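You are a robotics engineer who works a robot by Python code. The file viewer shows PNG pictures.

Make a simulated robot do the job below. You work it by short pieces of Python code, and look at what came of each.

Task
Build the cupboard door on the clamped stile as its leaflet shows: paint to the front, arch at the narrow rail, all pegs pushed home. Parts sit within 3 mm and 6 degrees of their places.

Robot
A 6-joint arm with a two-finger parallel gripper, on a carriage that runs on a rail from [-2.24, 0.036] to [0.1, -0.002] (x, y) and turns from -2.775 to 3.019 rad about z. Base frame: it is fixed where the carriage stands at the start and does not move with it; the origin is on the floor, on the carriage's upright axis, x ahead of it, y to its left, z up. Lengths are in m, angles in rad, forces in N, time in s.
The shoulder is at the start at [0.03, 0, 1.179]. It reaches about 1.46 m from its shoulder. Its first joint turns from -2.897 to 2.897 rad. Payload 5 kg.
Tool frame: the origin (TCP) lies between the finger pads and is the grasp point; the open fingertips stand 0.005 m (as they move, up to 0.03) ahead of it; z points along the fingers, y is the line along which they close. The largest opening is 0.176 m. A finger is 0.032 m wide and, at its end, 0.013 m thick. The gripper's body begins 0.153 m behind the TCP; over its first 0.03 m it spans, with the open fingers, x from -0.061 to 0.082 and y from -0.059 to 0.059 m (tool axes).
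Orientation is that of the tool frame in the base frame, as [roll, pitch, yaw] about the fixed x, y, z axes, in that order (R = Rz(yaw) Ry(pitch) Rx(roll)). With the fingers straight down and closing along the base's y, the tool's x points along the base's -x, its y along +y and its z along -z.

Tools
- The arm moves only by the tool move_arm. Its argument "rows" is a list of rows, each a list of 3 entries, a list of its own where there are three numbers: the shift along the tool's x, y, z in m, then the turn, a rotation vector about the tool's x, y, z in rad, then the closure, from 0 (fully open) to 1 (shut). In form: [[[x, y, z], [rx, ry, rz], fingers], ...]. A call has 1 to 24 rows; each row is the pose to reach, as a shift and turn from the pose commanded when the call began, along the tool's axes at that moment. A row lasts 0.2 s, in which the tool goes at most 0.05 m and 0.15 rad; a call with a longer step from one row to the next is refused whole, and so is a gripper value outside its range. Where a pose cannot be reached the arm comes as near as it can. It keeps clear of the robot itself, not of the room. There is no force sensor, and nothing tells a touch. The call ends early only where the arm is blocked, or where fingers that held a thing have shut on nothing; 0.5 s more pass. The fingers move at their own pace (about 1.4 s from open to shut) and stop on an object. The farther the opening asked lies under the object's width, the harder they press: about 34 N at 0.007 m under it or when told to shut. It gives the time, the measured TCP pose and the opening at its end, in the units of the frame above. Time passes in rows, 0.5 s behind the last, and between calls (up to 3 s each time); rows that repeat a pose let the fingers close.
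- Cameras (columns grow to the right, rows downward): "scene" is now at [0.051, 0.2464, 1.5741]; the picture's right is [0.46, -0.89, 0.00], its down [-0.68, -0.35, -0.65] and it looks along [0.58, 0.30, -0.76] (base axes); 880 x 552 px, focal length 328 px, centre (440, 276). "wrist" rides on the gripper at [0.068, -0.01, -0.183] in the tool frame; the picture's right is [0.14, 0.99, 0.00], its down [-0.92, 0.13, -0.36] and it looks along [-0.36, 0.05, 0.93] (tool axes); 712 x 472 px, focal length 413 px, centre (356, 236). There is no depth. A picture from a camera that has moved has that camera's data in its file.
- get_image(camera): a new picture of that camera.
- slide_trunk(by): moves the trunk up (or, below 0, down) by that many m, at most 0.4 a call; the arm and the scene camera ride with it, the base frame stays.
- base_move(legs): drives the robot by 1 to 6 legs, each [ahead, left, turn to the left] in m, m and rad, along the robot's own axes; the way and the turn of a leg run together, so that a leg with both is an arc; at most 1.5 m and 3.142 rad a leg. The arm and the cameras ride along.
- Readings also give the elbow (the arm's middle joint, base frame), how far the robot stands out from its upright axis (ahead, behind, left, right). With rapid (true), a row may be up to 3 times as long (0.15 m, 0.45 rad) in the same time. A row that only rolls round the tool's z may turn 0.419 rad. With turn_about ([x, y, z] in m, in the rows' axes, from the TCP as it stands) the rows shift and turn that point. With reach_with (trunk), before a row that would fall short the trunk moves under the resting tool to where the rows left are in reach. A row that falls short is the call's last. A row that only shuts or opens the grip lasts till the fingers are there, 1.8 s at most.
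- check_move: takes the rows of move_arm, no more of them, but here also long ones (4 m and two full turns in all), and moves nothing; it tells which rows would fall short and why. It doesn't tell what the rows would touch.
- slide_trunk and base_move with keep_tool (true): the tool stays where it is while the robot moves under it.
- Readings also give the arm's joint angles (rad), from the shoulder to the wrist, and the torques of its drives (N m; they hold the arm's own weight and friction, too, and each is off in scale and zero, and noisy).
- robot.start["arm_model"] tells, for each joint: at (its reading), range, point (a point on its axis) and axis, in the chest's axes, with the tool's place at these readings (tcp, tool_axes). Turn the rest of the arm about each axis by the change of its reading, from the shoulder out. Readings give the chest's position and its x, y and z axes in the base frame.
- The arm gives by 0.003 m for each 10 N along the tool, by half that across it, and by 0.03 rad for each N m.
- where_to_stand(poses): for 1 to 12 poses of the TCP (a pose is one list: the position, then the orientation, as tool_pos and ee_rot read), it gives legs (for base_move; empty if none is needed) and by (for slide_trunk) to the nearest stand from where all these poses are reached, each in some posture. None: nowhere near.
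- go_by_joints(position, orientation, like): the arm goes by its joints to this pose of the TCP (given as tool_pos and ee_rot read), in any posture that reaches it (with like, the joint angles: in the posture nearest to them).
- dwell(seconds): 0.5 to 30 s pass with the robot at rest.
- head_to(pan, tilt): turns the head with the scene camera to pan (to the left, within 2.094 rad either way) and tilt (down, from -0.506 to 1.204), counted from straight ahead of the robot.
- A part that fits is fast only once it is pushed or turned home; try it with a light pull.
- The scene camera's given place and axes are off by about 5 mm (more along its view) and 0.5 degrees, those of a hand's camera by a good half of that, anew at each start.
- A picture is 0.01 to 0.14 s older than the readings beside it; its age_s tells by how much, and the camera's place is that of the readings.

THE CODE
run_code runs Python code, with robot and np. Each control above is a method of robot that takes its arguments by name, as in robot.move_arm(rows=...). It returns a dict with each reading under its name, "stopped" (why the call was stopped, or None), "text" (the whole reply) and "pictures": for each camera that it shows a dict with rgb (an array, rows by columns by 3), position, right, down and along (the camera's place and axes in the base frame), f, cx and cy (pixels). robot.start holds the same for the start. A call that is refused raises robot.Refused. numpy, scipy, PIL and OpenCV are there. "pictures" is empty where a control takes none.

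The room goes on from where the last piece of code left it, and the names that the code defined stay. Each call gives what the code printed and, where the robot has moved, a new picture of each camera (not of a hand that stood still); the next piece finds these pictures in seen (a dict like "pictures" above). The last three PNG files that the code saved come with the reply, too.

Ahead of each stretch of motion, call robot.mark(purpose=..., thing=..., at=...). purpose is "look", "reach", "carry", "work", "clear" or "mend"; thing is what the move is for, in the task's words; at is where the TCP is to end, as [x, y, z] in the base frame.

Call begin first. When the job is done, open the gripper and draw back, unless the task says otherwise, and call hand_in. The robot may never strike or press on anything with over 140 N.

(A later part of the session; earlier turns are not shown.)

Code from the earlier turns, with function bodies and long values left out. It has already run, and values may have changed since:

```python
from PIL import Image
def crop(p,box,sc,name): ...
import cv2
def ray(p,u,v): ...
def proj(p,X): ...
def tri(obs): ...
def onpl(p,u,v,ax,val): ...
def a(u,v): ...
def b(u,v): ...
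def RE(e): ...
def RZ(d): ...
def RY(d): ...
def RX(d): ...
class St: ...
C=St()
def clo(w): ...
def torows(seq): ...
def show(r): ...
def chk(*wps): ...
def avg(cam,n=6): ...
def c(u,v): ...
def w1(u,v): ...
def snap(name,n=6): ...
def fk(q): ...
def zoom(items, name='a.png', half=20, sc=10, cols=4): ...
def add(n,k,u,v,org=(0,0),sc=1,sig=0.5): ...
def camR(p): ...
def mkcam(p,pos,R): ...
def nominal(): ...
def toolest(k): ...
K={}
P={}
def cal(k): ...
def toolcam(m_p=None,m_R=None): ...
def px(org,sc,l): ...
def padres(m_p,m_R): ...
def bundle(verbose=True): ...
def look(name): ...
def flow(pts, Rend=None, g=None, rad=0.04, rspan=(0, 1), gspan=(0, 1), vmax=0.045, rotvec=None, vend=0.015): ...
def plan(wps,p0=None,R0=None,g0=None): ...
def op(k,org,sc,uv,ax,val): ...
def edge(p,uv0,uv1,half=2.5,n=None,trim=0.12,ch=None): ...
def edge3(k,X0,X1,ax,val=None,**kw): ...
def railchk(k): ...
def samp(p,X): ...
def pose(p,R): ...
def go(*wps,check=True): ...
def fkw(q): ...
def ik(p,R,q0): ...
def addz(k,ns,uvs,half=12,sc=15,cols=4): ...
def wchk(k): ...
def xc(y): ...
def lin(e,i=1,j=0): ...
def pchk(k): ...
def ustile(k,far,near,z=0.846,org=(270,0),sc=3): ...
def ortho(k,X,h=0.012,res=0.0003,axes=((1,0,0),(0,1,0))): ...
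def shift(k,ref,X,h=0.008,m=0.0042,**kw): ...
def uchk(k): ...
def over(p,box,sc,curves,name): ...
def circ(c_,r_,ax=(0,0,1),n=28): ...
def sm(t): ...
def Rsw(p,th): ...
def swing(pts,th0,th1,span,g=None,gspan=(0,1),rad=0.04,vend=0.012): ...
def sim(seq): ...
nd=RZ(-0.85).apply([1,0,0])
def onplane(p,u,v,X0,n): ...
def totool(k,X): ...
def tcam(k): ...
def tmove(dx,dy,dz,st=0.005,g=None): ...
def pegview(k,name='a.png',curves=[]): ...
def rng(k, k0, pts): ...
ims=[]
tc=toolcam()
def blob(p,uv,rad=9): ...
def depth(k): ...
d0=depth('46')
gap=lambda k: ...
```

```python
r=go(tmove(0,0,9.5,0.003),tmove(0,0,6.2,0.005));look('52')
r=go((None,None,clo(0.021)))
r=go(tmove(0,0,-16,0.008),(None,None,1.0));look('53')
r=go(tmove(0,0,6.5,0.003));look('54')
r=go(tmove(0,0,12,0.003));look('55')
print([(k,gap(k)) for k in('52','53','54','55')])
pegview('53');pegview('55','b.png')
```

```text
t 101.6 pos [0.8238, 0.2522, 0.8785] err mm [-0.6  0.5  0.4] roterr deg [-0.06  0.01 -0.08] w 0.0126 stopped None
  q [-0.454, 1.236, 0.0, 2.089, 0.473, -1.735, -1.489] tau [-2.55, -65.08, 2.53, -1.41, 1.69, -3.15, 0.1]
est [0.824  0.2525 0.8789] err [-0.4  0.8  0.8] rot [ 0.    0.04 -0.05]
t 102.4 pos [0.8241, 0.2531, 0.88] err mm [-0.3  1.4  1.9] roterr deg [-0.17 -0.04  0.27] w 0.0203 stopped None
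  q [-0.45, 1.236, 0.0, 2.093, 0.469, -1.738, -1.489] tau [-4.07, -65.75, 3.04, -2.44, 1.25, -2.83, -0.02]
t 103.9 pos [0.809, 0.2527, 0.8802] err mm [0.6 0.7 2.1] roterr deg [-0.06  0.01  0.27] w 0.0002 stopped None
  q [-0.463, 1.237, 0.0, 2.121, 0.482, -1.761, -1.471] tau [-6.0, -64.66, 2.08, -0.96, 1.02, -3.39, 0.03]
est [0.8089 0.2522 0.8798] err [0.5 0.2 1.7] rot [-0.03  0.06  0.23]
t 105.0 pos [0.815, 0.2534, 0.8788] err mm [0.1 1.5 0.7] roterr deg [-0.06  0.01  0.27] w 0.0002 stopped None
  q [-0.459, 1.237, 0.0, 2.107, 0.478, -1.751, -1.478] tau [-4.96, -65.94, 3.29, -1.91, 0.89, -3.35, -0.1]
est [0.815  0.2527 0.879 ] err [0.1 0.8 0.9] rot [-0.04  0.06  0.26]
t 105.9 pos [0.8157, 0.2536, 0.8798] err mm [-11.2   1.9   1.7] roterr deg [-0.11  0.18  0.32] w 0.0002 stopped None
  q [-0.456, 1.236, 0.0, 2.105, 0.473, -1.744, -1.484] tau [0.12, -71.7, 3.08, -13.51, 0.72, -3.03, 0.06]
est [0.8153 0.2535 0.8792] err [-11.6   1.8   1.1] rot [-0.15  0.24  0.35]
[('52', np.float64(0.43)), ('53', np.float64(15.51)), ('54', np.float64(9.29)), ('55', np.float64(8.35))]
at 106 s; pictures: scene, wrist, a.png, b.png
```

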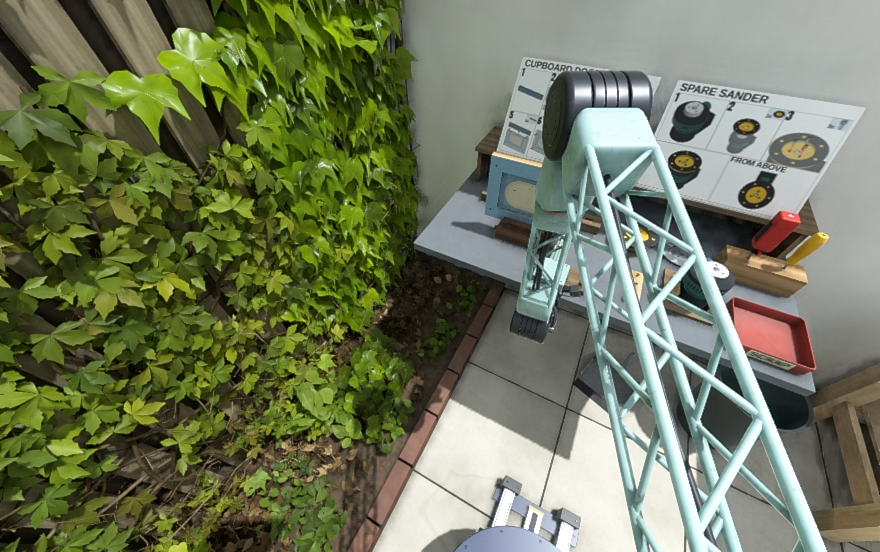

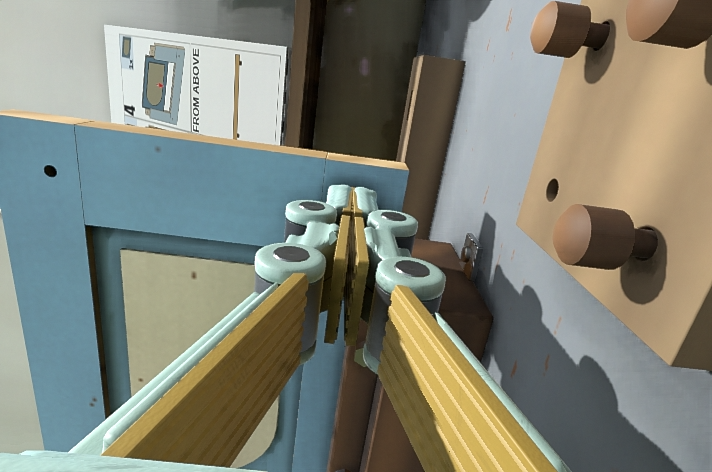

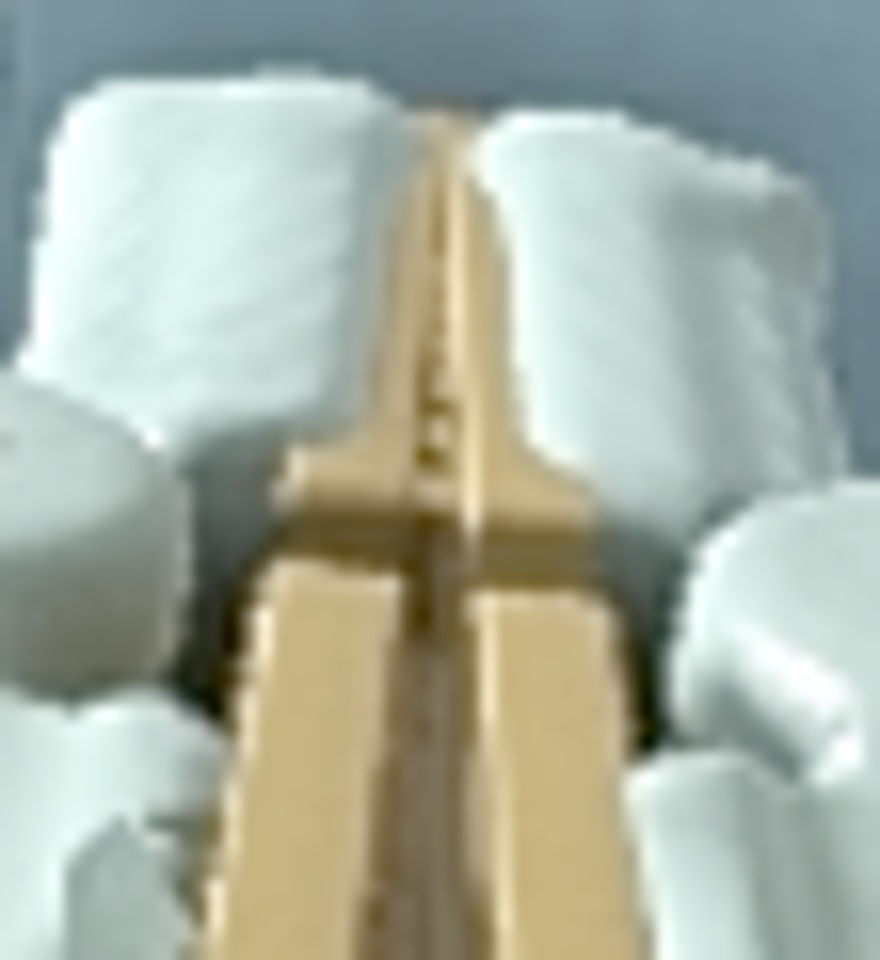

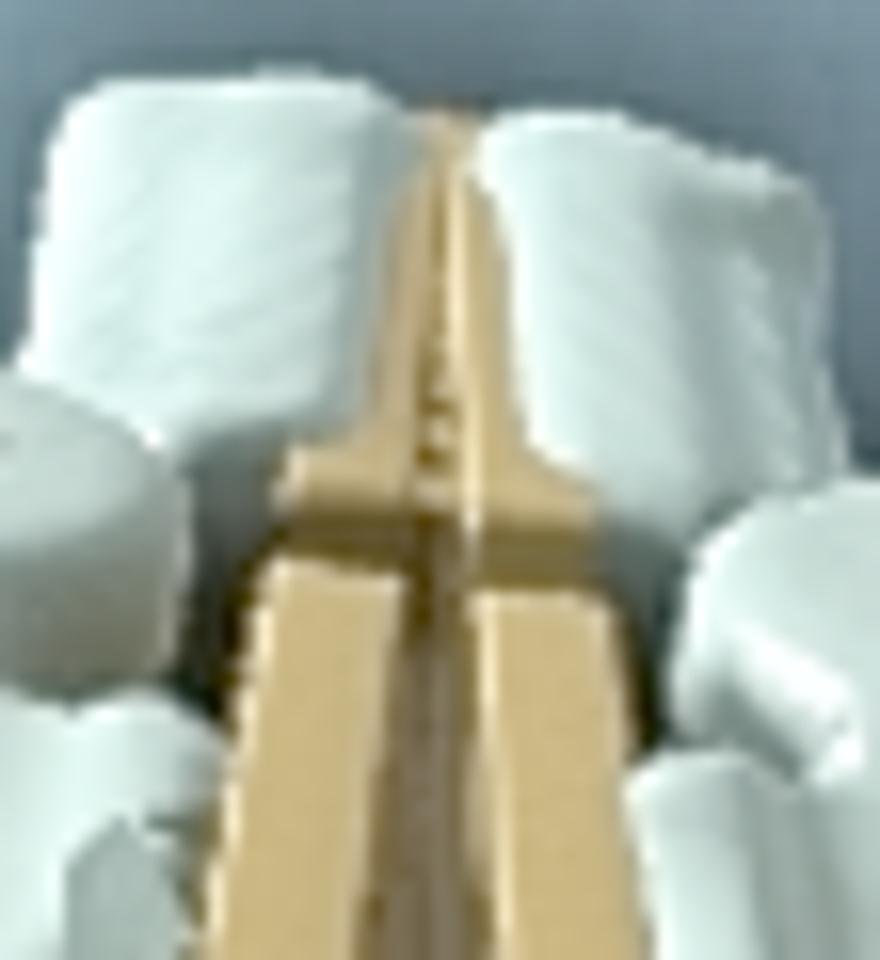

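```python
r=go(tmove(0,0,-16,0.008),(None,None,clo(0.022)))
r=go(tmove(0,0,12.5,0.005));look('56')
r=go((None,None,1.0));look('57')
r=go(tmove(0,0,-5.5,0.006));look('58')
print([(k,gap(k)) for k in('56','57','58')])
pegview('56');pegview('58','b.png')
```

```text
t 107.0 pos [0.8114, 0.2545, 0.8798] err mm [0.5 2.6 1.7] roterr deg [-0.06  0.01 -0.14] w 0.0221 stopped None
  q [-0.464, 1.237, 0.0, 2.112, 0.49, -1.752, -1.475] tau [-5.81, -64.73, 3.08, -1.19, 1.02, -3.47, 0.0]
t 107.9 pos [0.8252, 0.2528, 0.8798] err mm [1.8 1.1 1.7] roterr deg [-0.06 -0.1  -0.25] w 0.0221 stopped None
  q [-0.457, 1.236, 0.0, 2.089, 0.482, -1.735, -1.487] tau [-5.55, -66.8, 2.26, -2.0, 0.9, -3.36, 0.0]
est [0.824  0.2532 0.8798] err [0.6 1.5 1.7] rot [-0.09 -0.06 -0.25]
t 108.9 pos [0.8251, 0.2529, 0.8802] err mm [1.7 1.2 2.1] roterr deg [-0.06 -0.1  -0.14] w 0.0126 stopped None
  q [-0.457, 1.236, 0.0, 2.089, 0.482, -1.735, -1.487] tau [-5.8, -64.17, 2.13, -1.44, 0.75, -2.98, -0.03]
est [0.8239 0.2534 0.8802] err [0.6 1.6 2.1] rot [-0.09 -0.08 -0.17]
t 109.5 pos [0.8192, 0.2526, 0.8789] err mm [1.3 0.8 0.8] roterr deg [-0.06  0.01 -0.14] w 0.0126 stopped None
  q [-0.459, 1.236, 0.0, 2.1, 0.485, -1.74, -1.484] tau [-7.63, -66.22, 1.48, -2.57, 0.69, -3.31, 0.09]
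est [0.819  0.2529 0.8789] err [1.1 1.1 0.8] rot [-0.1   0.05 -0.13]
[('56', np.float64(1.49)), ('57', np.float64(1.49)), ('58', np.float64(5.84))]
at 110 s; pictures: scene, wrist, a.png, b.png
```

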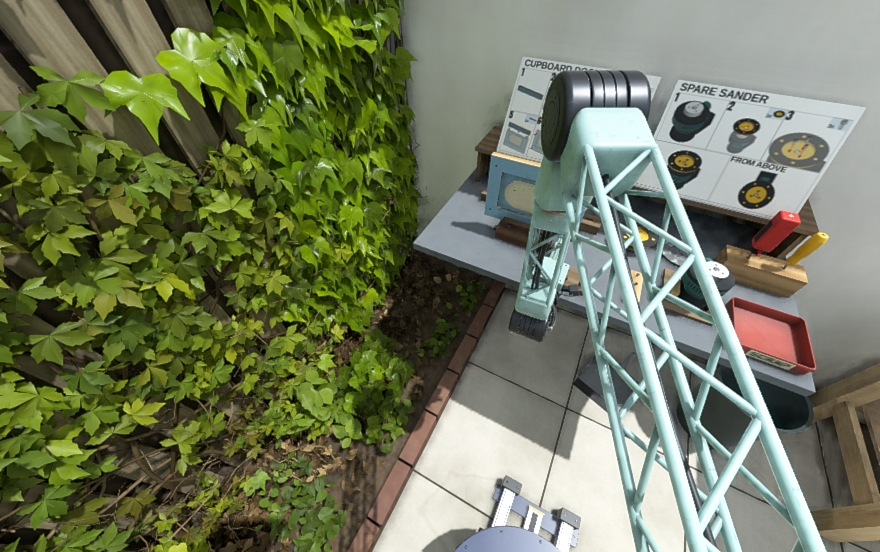

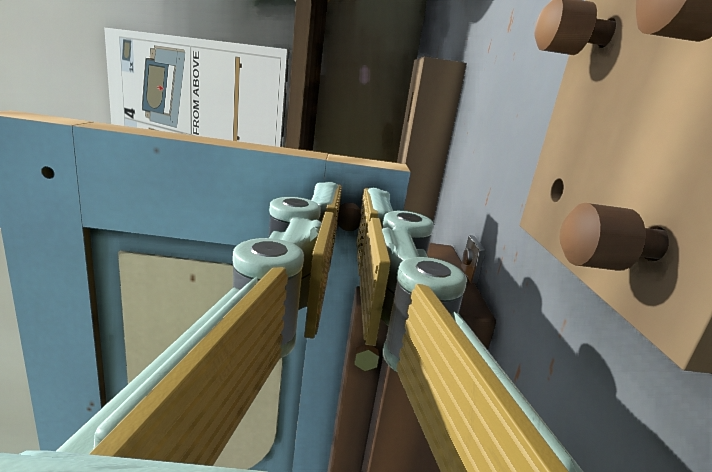

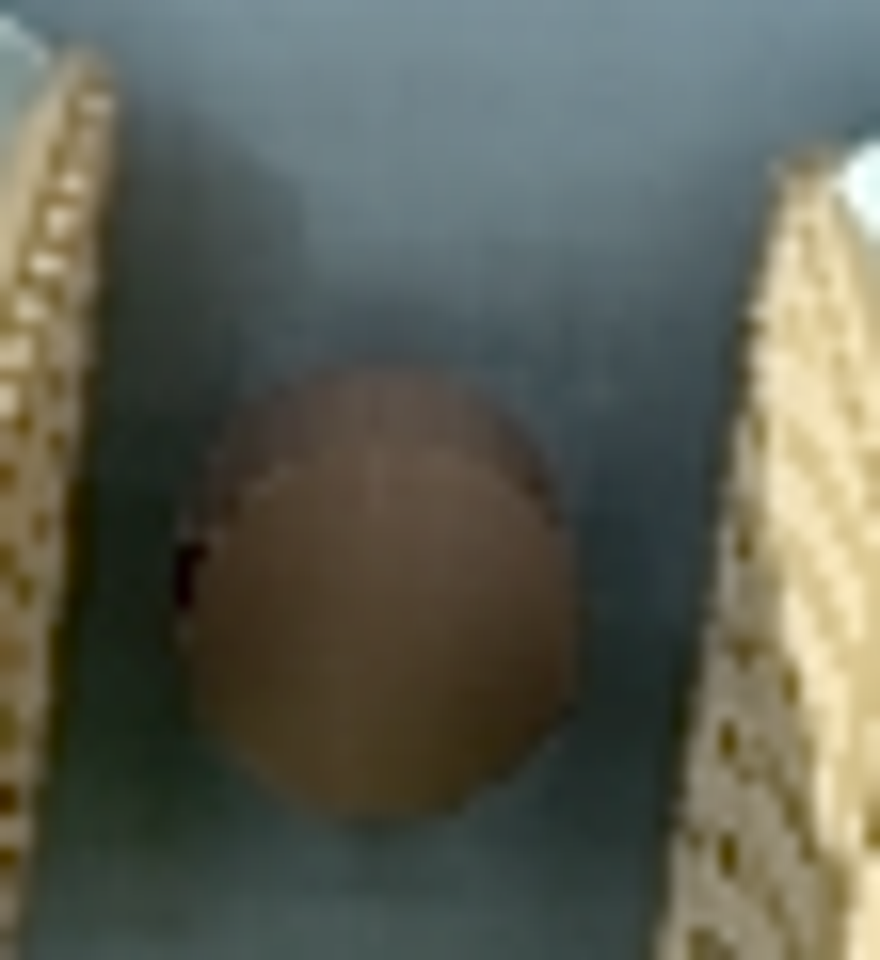

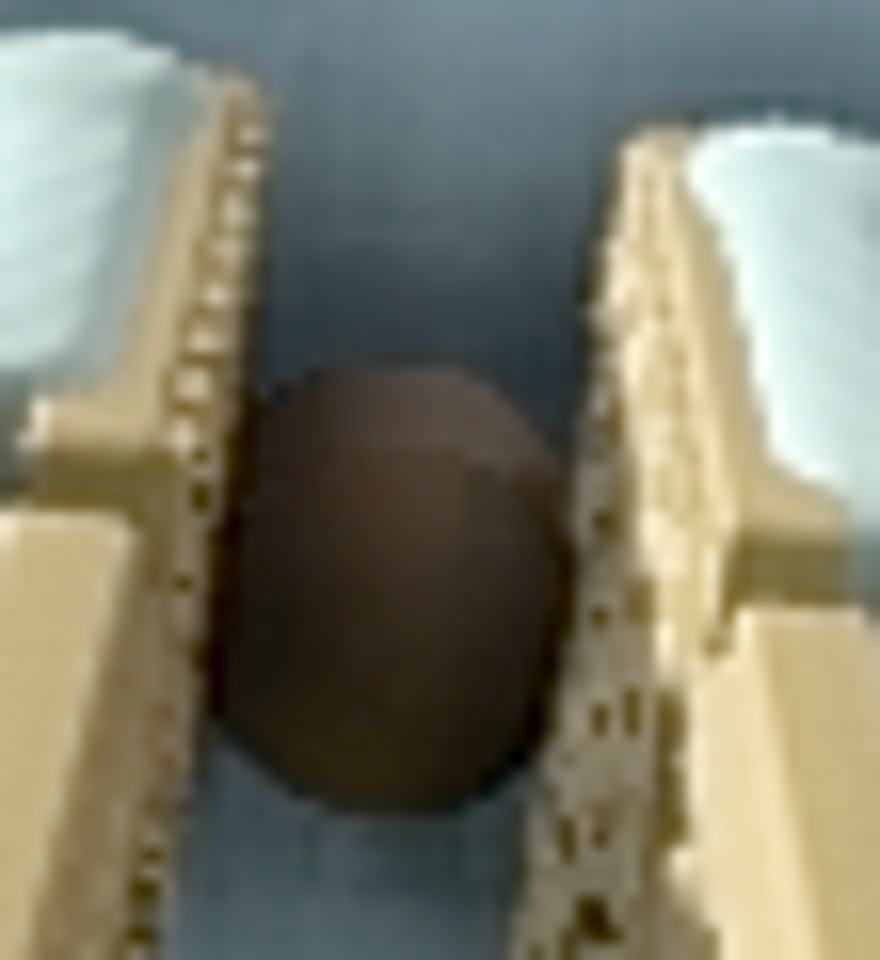

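```python
r=go(tmove(0,0,12,0.003),tmove(0,0,7.5,0.005));look('59');print(gap('59'))
C.p=C.p+np.array([0.0003,0.0013,0.0013])
robot.mark(purpose='clear',thing='first peg',at=(C.p-nd*0.04).tolist())
r=go((None,None,clo(0.026)))
g2=P['pg01']
robot.mark(purpose='reach',thing='second peg',at=[g2[0],g2[1],0.8545])
r=go(*swing([C.p-nd*0.04,[0.77,0.245,0.94],[g2[0],g2[1],0.92],[g2[0],g2[1],0.872]],90,0,(0.2,0.85),rad=0.025,vend=0.008))
q=look('60')
crop(q,(290,140,410,250),8,'a.png')
print(proj(q,g2))
u,v=proj(q,P['hR']);u,v=int(u),int(v)
over(q,(u-25,v-25,u+35,v+25),16,[circ(P['hR']-nd*d_,.0065,nd) for d_ in(0,0.009)],'b.png')
```

```text
t 110.7 pos [0.8247, 0.2541, 0.8797] err mm [-0.7  2.4  1.6] roterr deg [-0.06 -0.1  -0.14] w 0.0126 stopped None
  q [-0.456, 1.236, 0.0, 2.089, 0.48, -1.731, -1.489] tau [-4.68, -68.25, 1.61, -3.65, 0.78, -3.23, 0.02]
est [0.8247 0.2536 0.8797] err [-0.7  1.9  1.6] rot [-0.09 -0.03 -0.17]
0.64
t 111.5 pos [0.8247, 0.2539, 0.8797] err mm [-1.   0.9  0.3] roterr deg [-0.06 -0.1  -0.08] w 0.026 stopped None
  q [-0.454, 1.236, 0.0, 2.089, 0.476, -1.733, -1.489] tau [-2.96, -67.43, 2.67, -5.71, 1.19, -3.32, -0.12]
t 115.6 pos [0.7154, 0.2102, 0.8735] err mm [ 0.9 -0.2  1.5] roterr deg [-0.17  0.09 -0.19] w 0.0256 stopped None
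  q [-0.272, 0.82, 0.0, 1.794, -0.003, 0.531, -1.278] tau [-5.59, -64.01, 3.49, -12.76, 0.66, -0.03, 0.05]
est [0.7152 0.2105 0.8735] err [0.7 0.  1.5] rot [-0.18  0.12 -0.12]
[350.7572 209.1005]
at 116 s; pictures: scene, wrist, a.png, b.png
```

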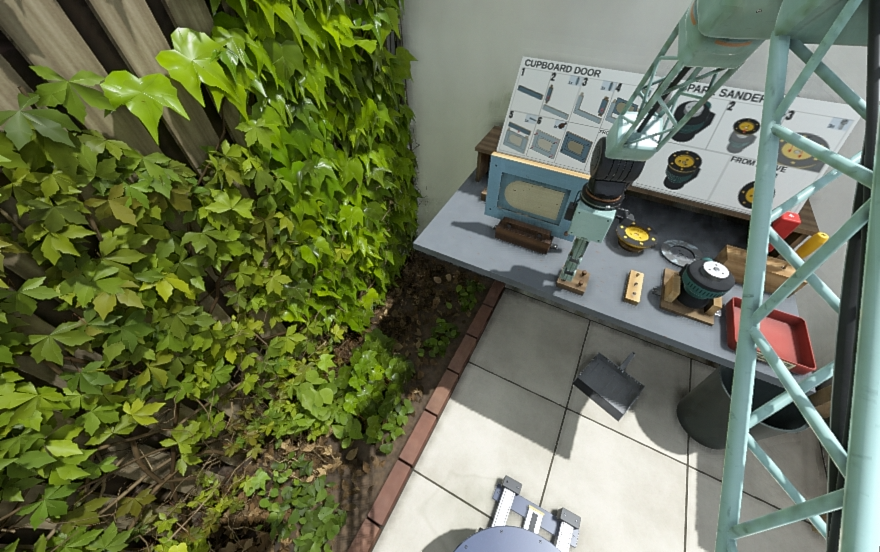

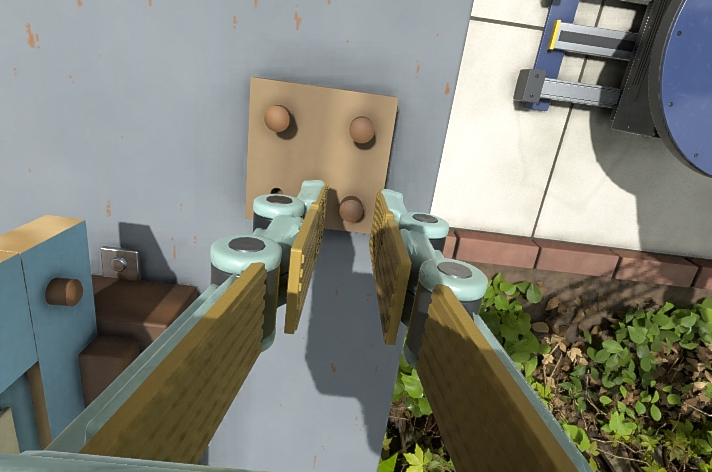

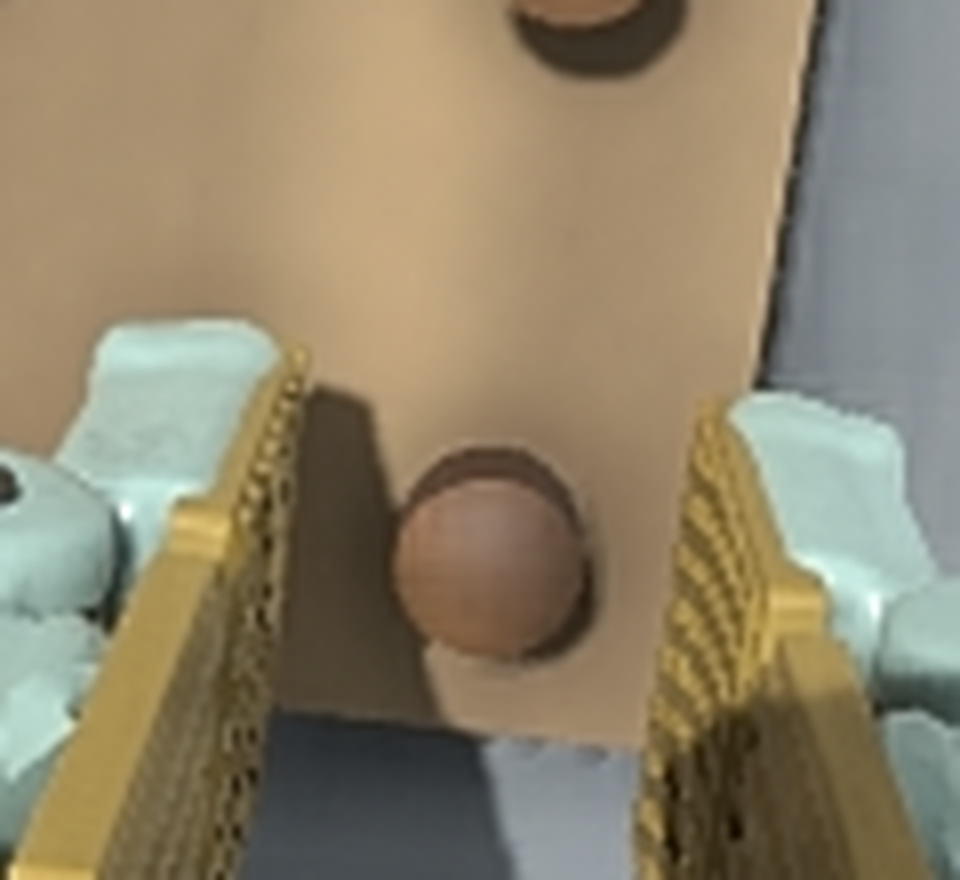

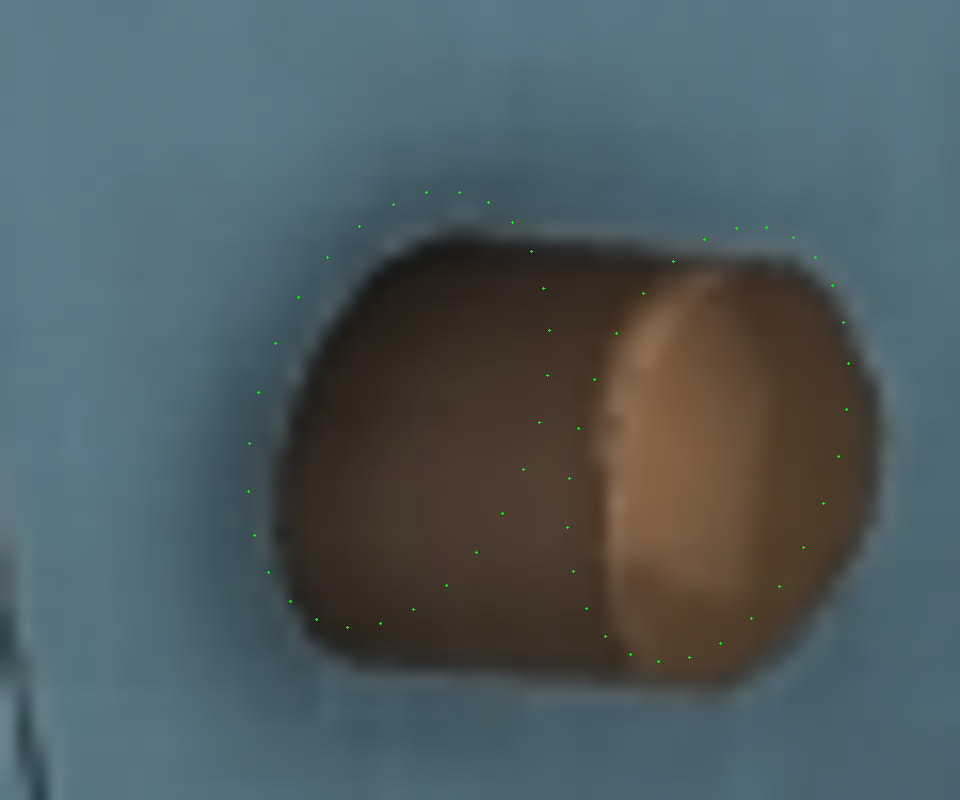

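```python
ns=['sFR','sFRb'];zoom([(K['60'],*proj(K['60'],P[n]),n) for n in ns],'b.png',half=12,sc=16)
pt_=totool('60',op('60',(290,140),8,(490,569),2,0.8355));print(pt_)
r=go(tmove(pt_[0]*1e3,pt_[1]*1e3,17.5,0.009,clo(0.022)),(None,None,1.0))
q=look('61')
crop(q,(290,140,410,250),8,'a.png')
```

```text
[-0.0011  0.001   0.038 ]
t 117.0 pos [0.7136, 0.2103, 0.8547] err mm [ 0.1 -1.3  0.2] roterr deg [-0.28  0.21 -0.19] w 0.0128 stopped None
  q [-0.274, 0.841, 0.0, 1.798, -0.003, 0.506, -1.278] tau [-5.32, -64.45, 3.07, -12.39, 0.5, 0.07, -0.1]
est [0.7135 0.2105 0.854 ] err [-0.  -1.1 -0.5] rot [-0.24  0.23 -0.17]
at 117 s; pictures: scene, wrist, b.png, a.png
```

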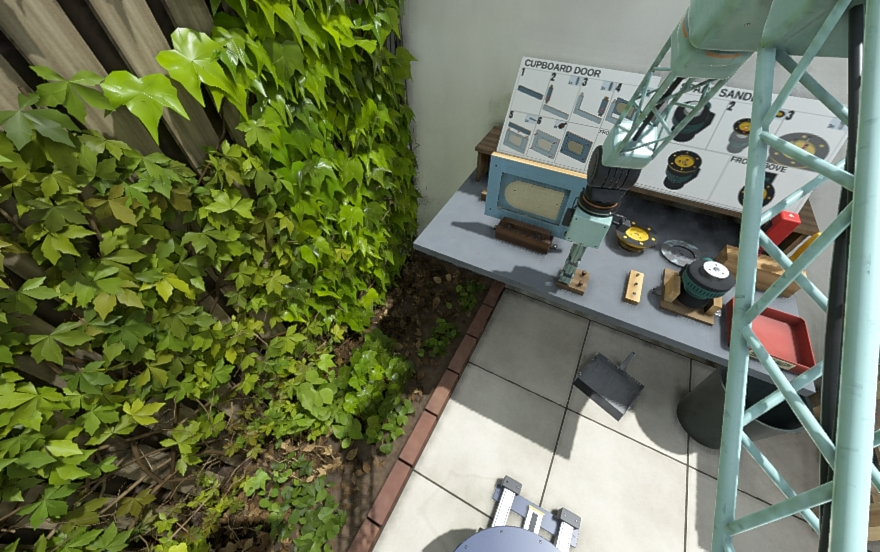

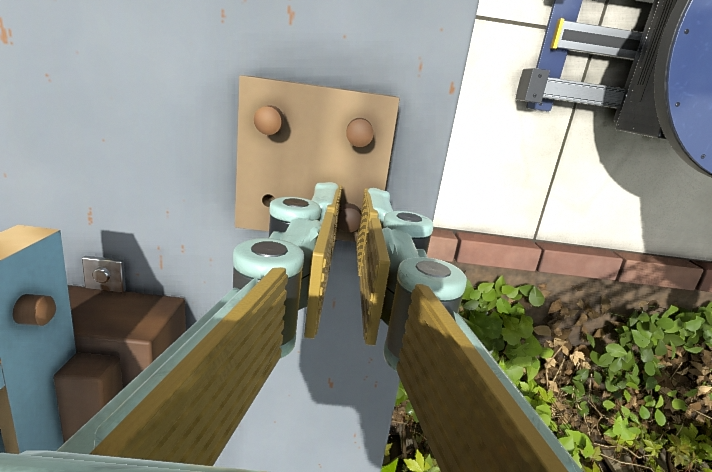

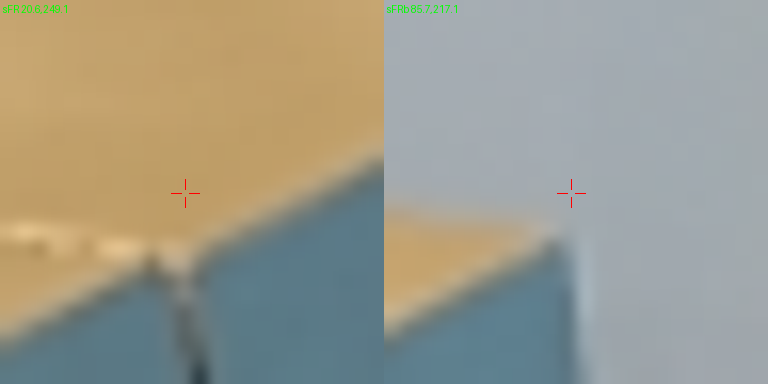

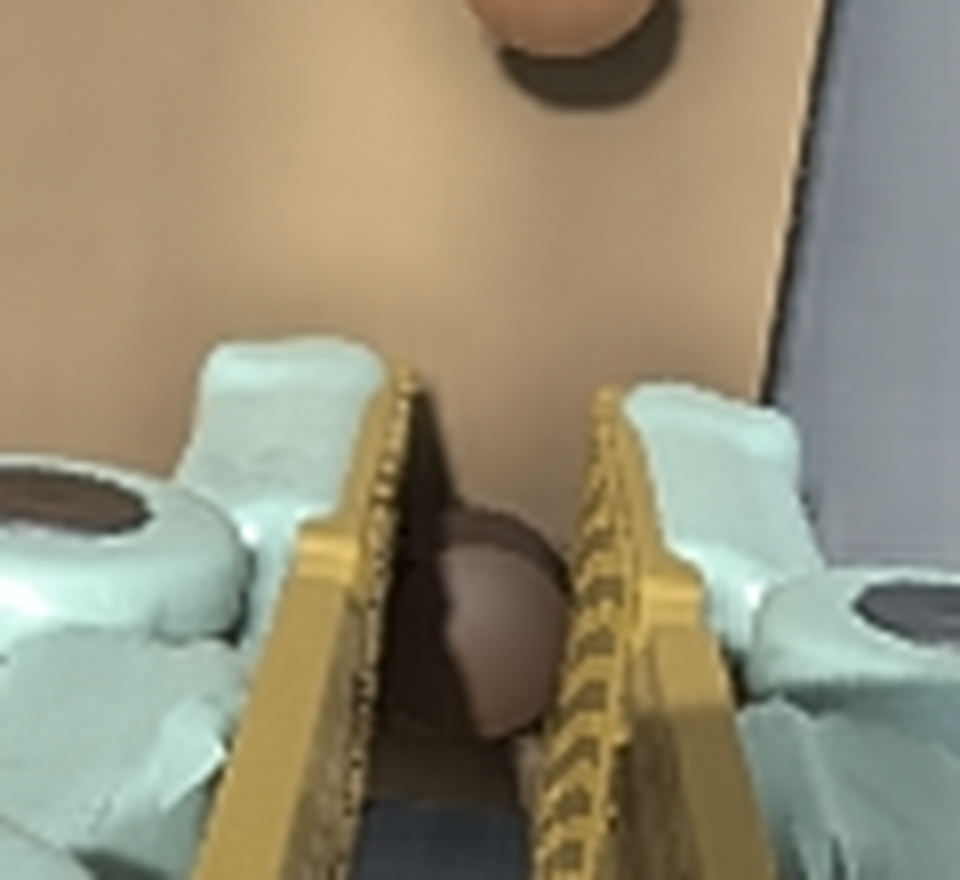

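```python
hBL=np.array([0.8565,0.508,0.8798])
robot.mark(purpose='carry',thing='second peg',at=(hBL-nd*0.028).tolist())
pre=hBL-nd*0.062+[0,0,-0.001]
r=go(*swing([C.p+[0,0,0.09],pre+[-0.015,-0.01,0.04],pre],0,90,(0.12,0.95)))
q=look('62')
ht=totool('62',hBL);print(ht)
pegview('62',curves=[circ(ht,.00325)])
```

```text
t 121.3 pos [0.7958, 0.5094, 0.879] err mm [1.3 0.5 0.2] roterr deg [ 0.05 -0.22 -0.19] w 0.0128 stopped None
  q [-0.801, 1.248, 0.0, 1.806, 0.82, -1.513, -1.634] tau [-6.11, -70.31, 2.87, -7.62, 0.66, -3.72, 0.01]
est [0.7955 0.5087 0.879 ] err [ 1.  -0.2  0.2] rot [ 0.06 -0.16 -0.21]
[-0.0004 -0.0006  0.061 ]
at 121 s; pictures: scene, wrist, a.png
```

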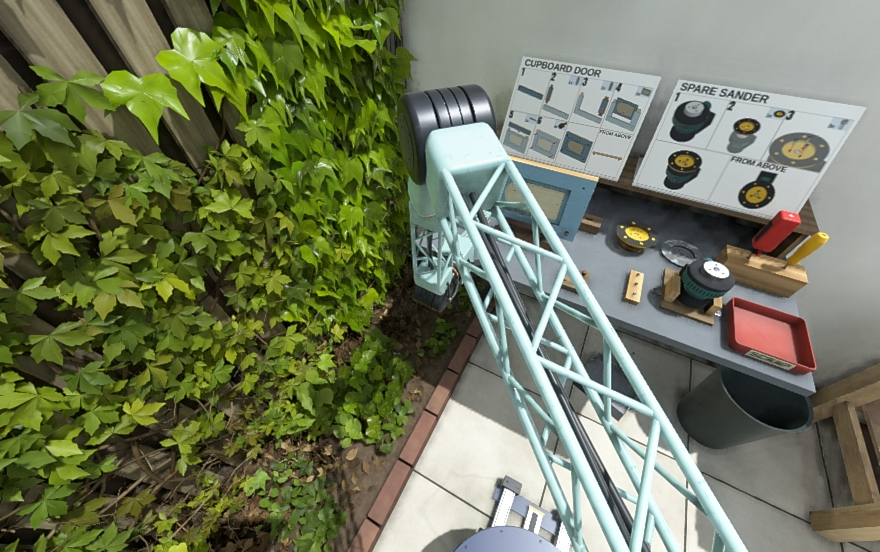

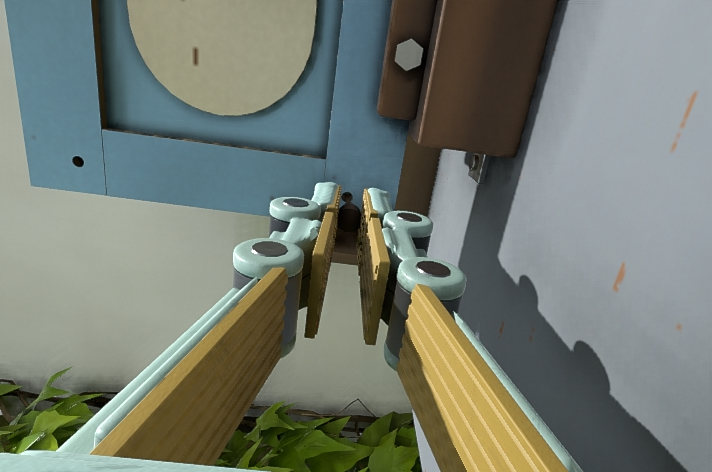

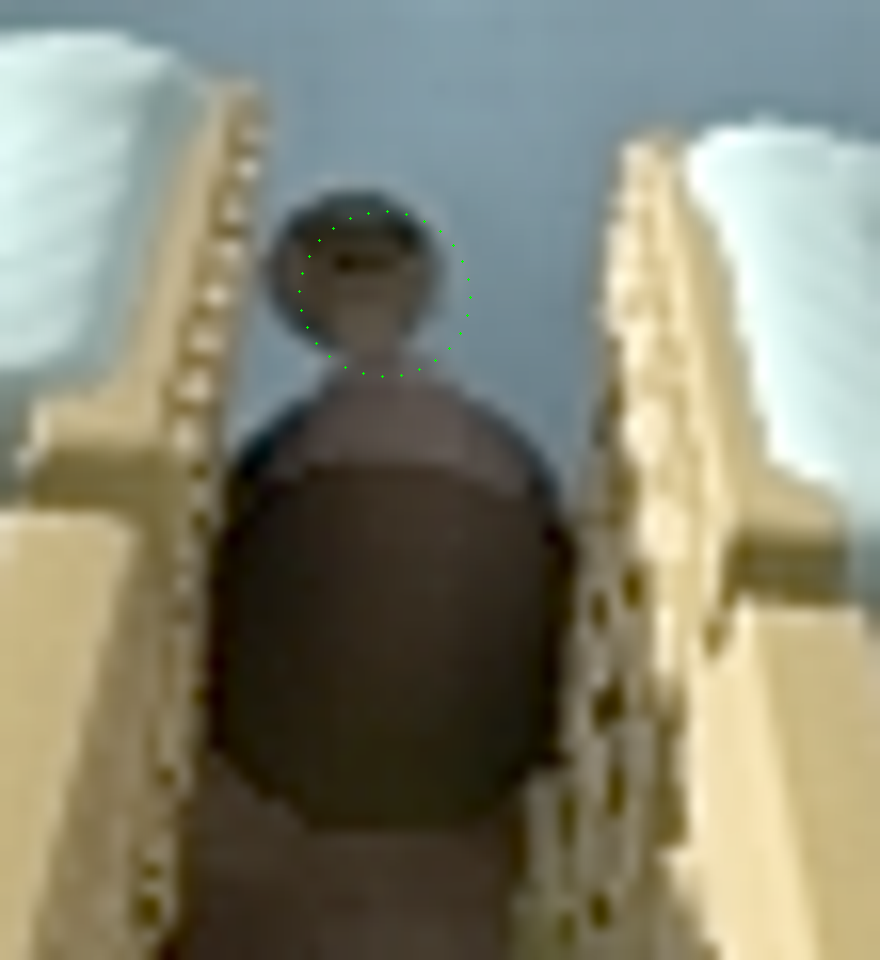

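```python
def zp(uv,z):return onpl(toolcam(),325+uv[0]/16,180+uv[1]/16,2,z)
def tipof(uv):return zp(uv,0.0475)-[0.002,0,0]
print('first',tipof((385,335)),zp((388,636),0.0187))
tip=tipof((375,348));hh=zp((354,270),ht[2]);print(tip,hh,zp((388,648),0.0184))
print('TL',onplane(q,*blob(q,(78,161)),hBL,nd),'BL',q['tp']+q['tR'].apply(hh))
e=(hh-tip)*1e3
r=go(tmove(e[0],e[1],9))
q=look('63');ht=totool('63',hBL)
pegview('63',curves=[circ([tip[0],tip[1],ht[2]],.00325)])
```

```text
first [-0.0002 -0.0007  0.0475] [ 0.0001 -0.      0.0187]
[-0.0007 -0.001   0.0475] [ 0.0004 -0.0019  0.061 ] [-0.0002  0.      0.0184]
TL [0.8565 0.507  1.0414] BL [0.8565 0.5072 0.8811]
t 122.1 pos [0.8054, 0.5078, 0.8798] err mm [1.9 0.1 0.1] roterr deg [-0.06  0.07 -0.08] w 0.0128 stopped None
  q [-0.791, 1.246, 0.0, 1.796, 0.812, -1.501, -1.642] tau [-6.46, -71.63, 2.09, -8.03, 0.34, -3.37, -0.09]
est [0.8047 0.5074 0.8793] err [ 1.2 -0.3 -0.4] rot [-0.05  0.07 -0.15]
at 122 s; pictures: scene, wrist, a.png
```

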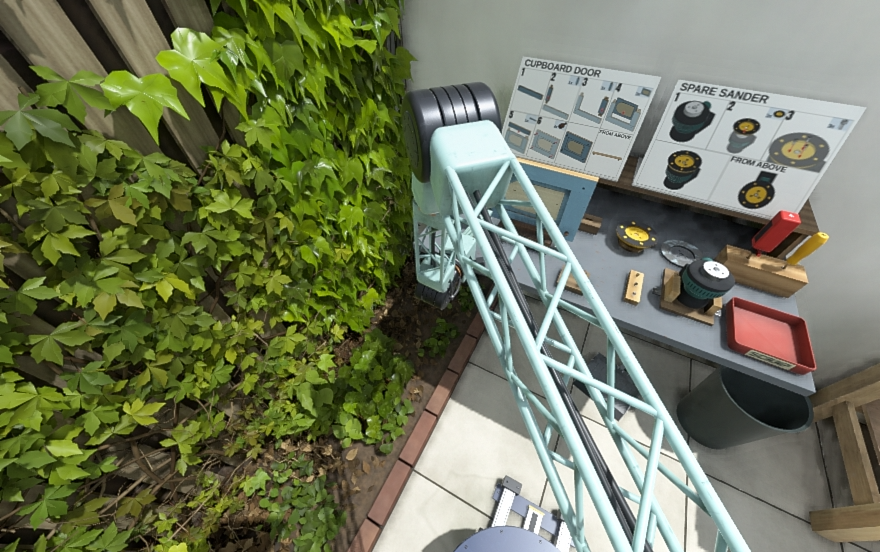

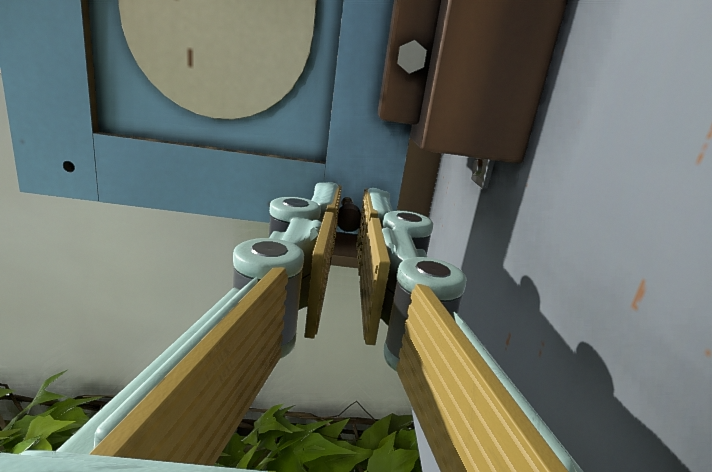

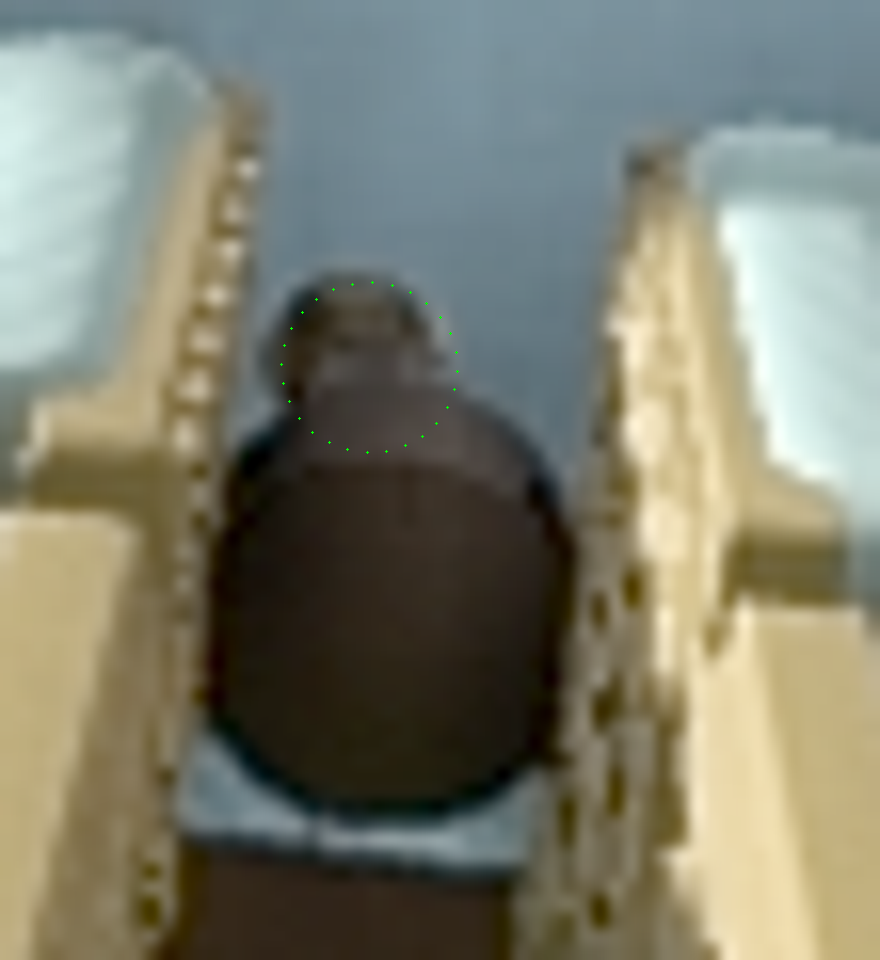

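```python
def insert(k,hole,tip,huv,name):
    z=totool(k,hole)[2];e=(zp(huv,z)-tip)*1e3;print('corr',e[:2],'range',z)
    robot.mark(purpose='work',thing=name,at=(hole-nd*0.028).tolist())
    x0=K[k]['tp'][0]-C.p[0]
    r=go(tmove(e[0],e[1],1.5),tmove(e[0],e[1],(z-0.041)*1e3,0.003))
    if r['tool_pos'][0]-C.p[0]-x0<-0.003:print('blocked');return False
    r=go(tmove(tip[0]*400,tip[1]*600,16,0.003),tmove(tip[0]*400,tip[1]*600,13,0.004))
    look(k+'in');z2=totool(k+'in',hole)[2];print('range in',z2)
    return z2<0.0302
def press(k,hole,over=7):
    go((None,None,clo(0.022)));look(k+'op')
    go(tmove(0,0,-14,0.008),(None,None,1.0))
    go(tmove(0,0,5+over,0.003));look(k+'pr');print('range pressed',totool(k+'pr',hole)[2],'(first peg: 0.0372)')
if insert('63',hBL,tip,(348,355),'second peg'):
    press('63',hBL);pegview('63op')
```

```text
corr [ 0.3839 -0.8562] range 0.05175476259827985
t 123.5 pos [0.8139, 0.5089, 0.8793] err mm [-0.3  1.7 -1.2] roterr deg [-0.06  0.07  0.04] w 0.0128 stopped None
  q [-0.78, 1.246, 0.0, 1.782, 0.799, -1.491, -1.651] tau [-3.74, -71.75, 2.25, -7.17, 0.91, -3.64, 0.15]
t 125.1 pos [0.8292, 0.5071, 0.8798] err mm [ 2.  -0.1 -1.3] roterr deg [ 0.01  0.47 -0.08] w 0.0128 stopped None
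  q [-0.766, 1.246, 0.0, 1.761, 0.787, -1.47, -1.665] tau [-5.48, -74.75, 1.59, -9.0, 0.62, -5.01, -0.18]
est [0.8287 0.5069 0.8804] err [ 1.5 -0.4 -0.7] rot [ 0.04  0.41 -0.03]
range in 0.027745638249881934
t 125.9 pos [0.8272, 0.5076, 0.8808] err mm [-0.   0.4 -0.3] roterr deg [-0.23 -0.16 -0.08] w 0.0217 stopped None
  q [-0.766, 1.251, 0.0, 1.759, 0.785, -1.482, -1.665] tau [-5.5, -70.32, 3.13, -7.59, 0.25, -3.43, -0.01]
est [0.8265 0.507  0.8805] err [-0.7 -0.2 -0.6] rot [-0.23 -0.17 -0.07]
t 127.4 pos [0.814, 0.5066, 0.8817] err mm [ 0.8 -0.8  0.6] roterr deg [-0.17 -0.1   0.04] w 0.0001 stopped None
  q [-0.78, 1.246, 0.0, 1.784, 0.798, -1.494, -1.653] tau [-6.16, -71.17, 2.46, -8.19, 0.32, -3.46, -0.06]
t 128.5 pos [0.8209, 0.5069, 0.8812] err mm [-4.3 -0.4  0.1] roterr deg [-0.17 -0.1  -0.14] w 0.0001 stopped None
  q [-0.775, 1.25, 0.0, 1.772, 0.796, -1.487, -1.662] tau [-0.99, -75.2, 2.36, -13.24, -0.86, -2.97, 0.1]
est [0.8199 0.5078 0.8811] err [-5.3  0.5 -0.1] rot [-0.23 -0.09 -0.15]
range pressed 0.03656753148417482 (first peg: 0.0372)
at 129 s; pictures: scene, wrist, a.png
```

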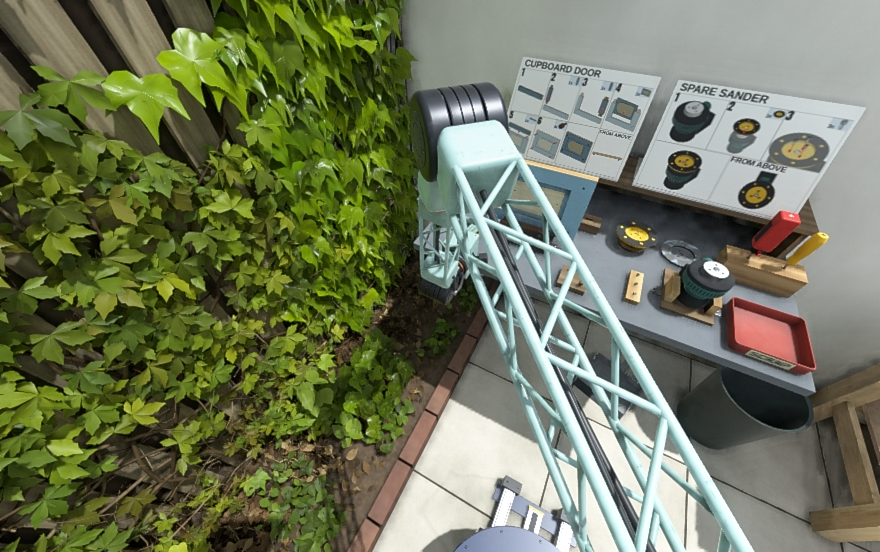

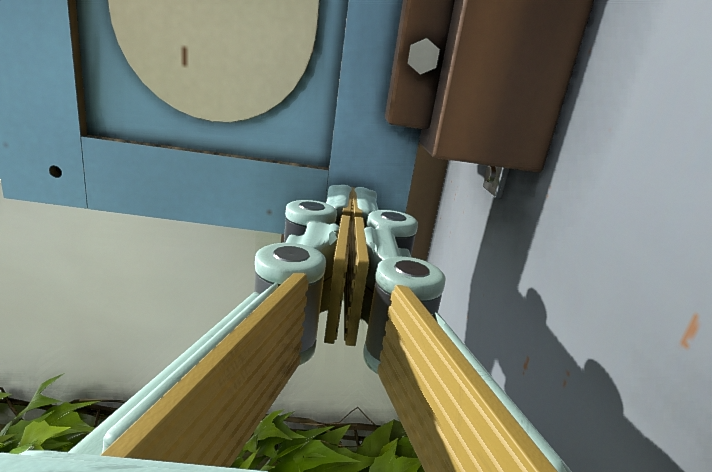

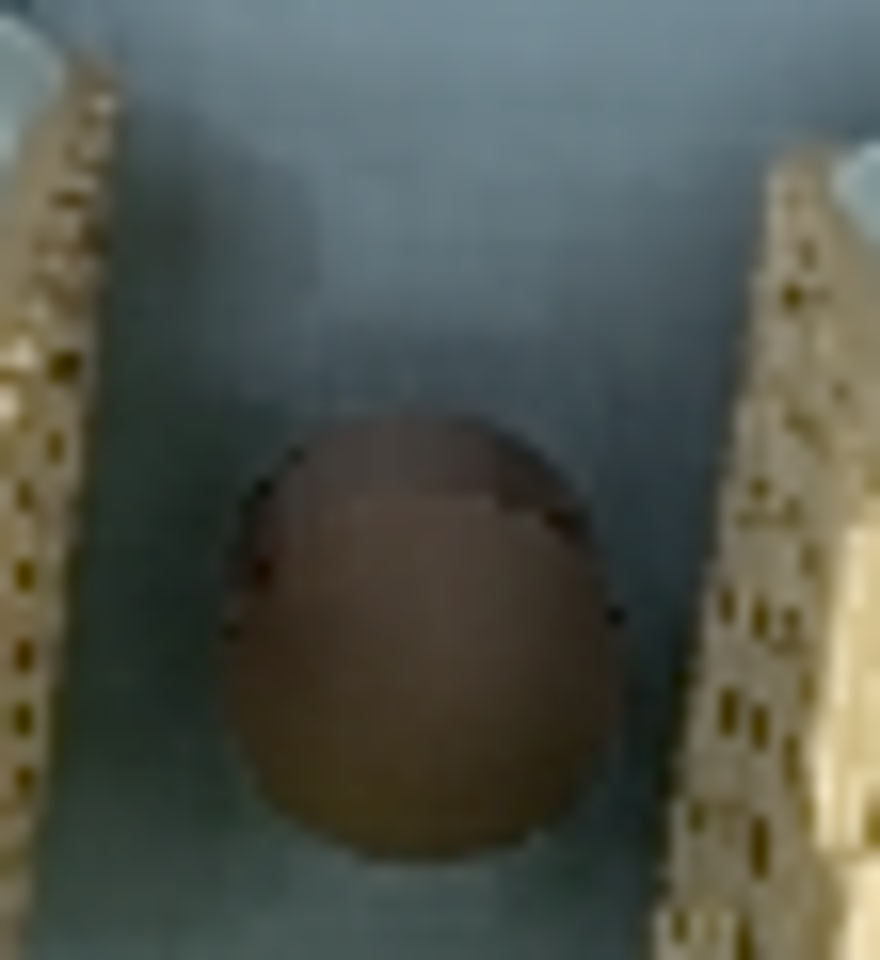

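```python
g3=P['pg10']
robot.mark(purpose='reach',thing='third peg',at=[g3[0],g3[1],0.8545])
r=go(*swing([C.p-nd*0.05,[0.76,0.47,0.95],[g3[0]-0.003,g3[1],0.94],[g3[0],g3[1],0.872]],90,0,(0.12,0.9),rad=0.03,vend=0.008,g=clo(0.026),gspan=(0.1,0.4)))
q=look('64')
crop(q,(290,140,410,250),8,'a.png')
print(proj(q,g3))
crop(K['s64'],(470,140,620,300),7,'b.png')
```

```text
t 132.8 pos [0.7582, 0.1651, 0.8728] err mm [ 0.1 -0.3  0.8] roterr deg [-0.23 -0.03 -0.02] w 0.0251 stopped None
  q [-0.204, 0.85, 0.0, 1.716, -0.005, 0.579, -1.347] tau [-6.15, -66.25, 3.04, -13.85, 0.53, -0.01, 0.08]
est [0.7584 0.1648 0.8719] err [ 0.3 -0.6 -0.1] rot [-0.21  0.01 -0.  ]
[349.9667 210.9036]
at 133 s; pictures: scene, wrist, a.png, b.png
```

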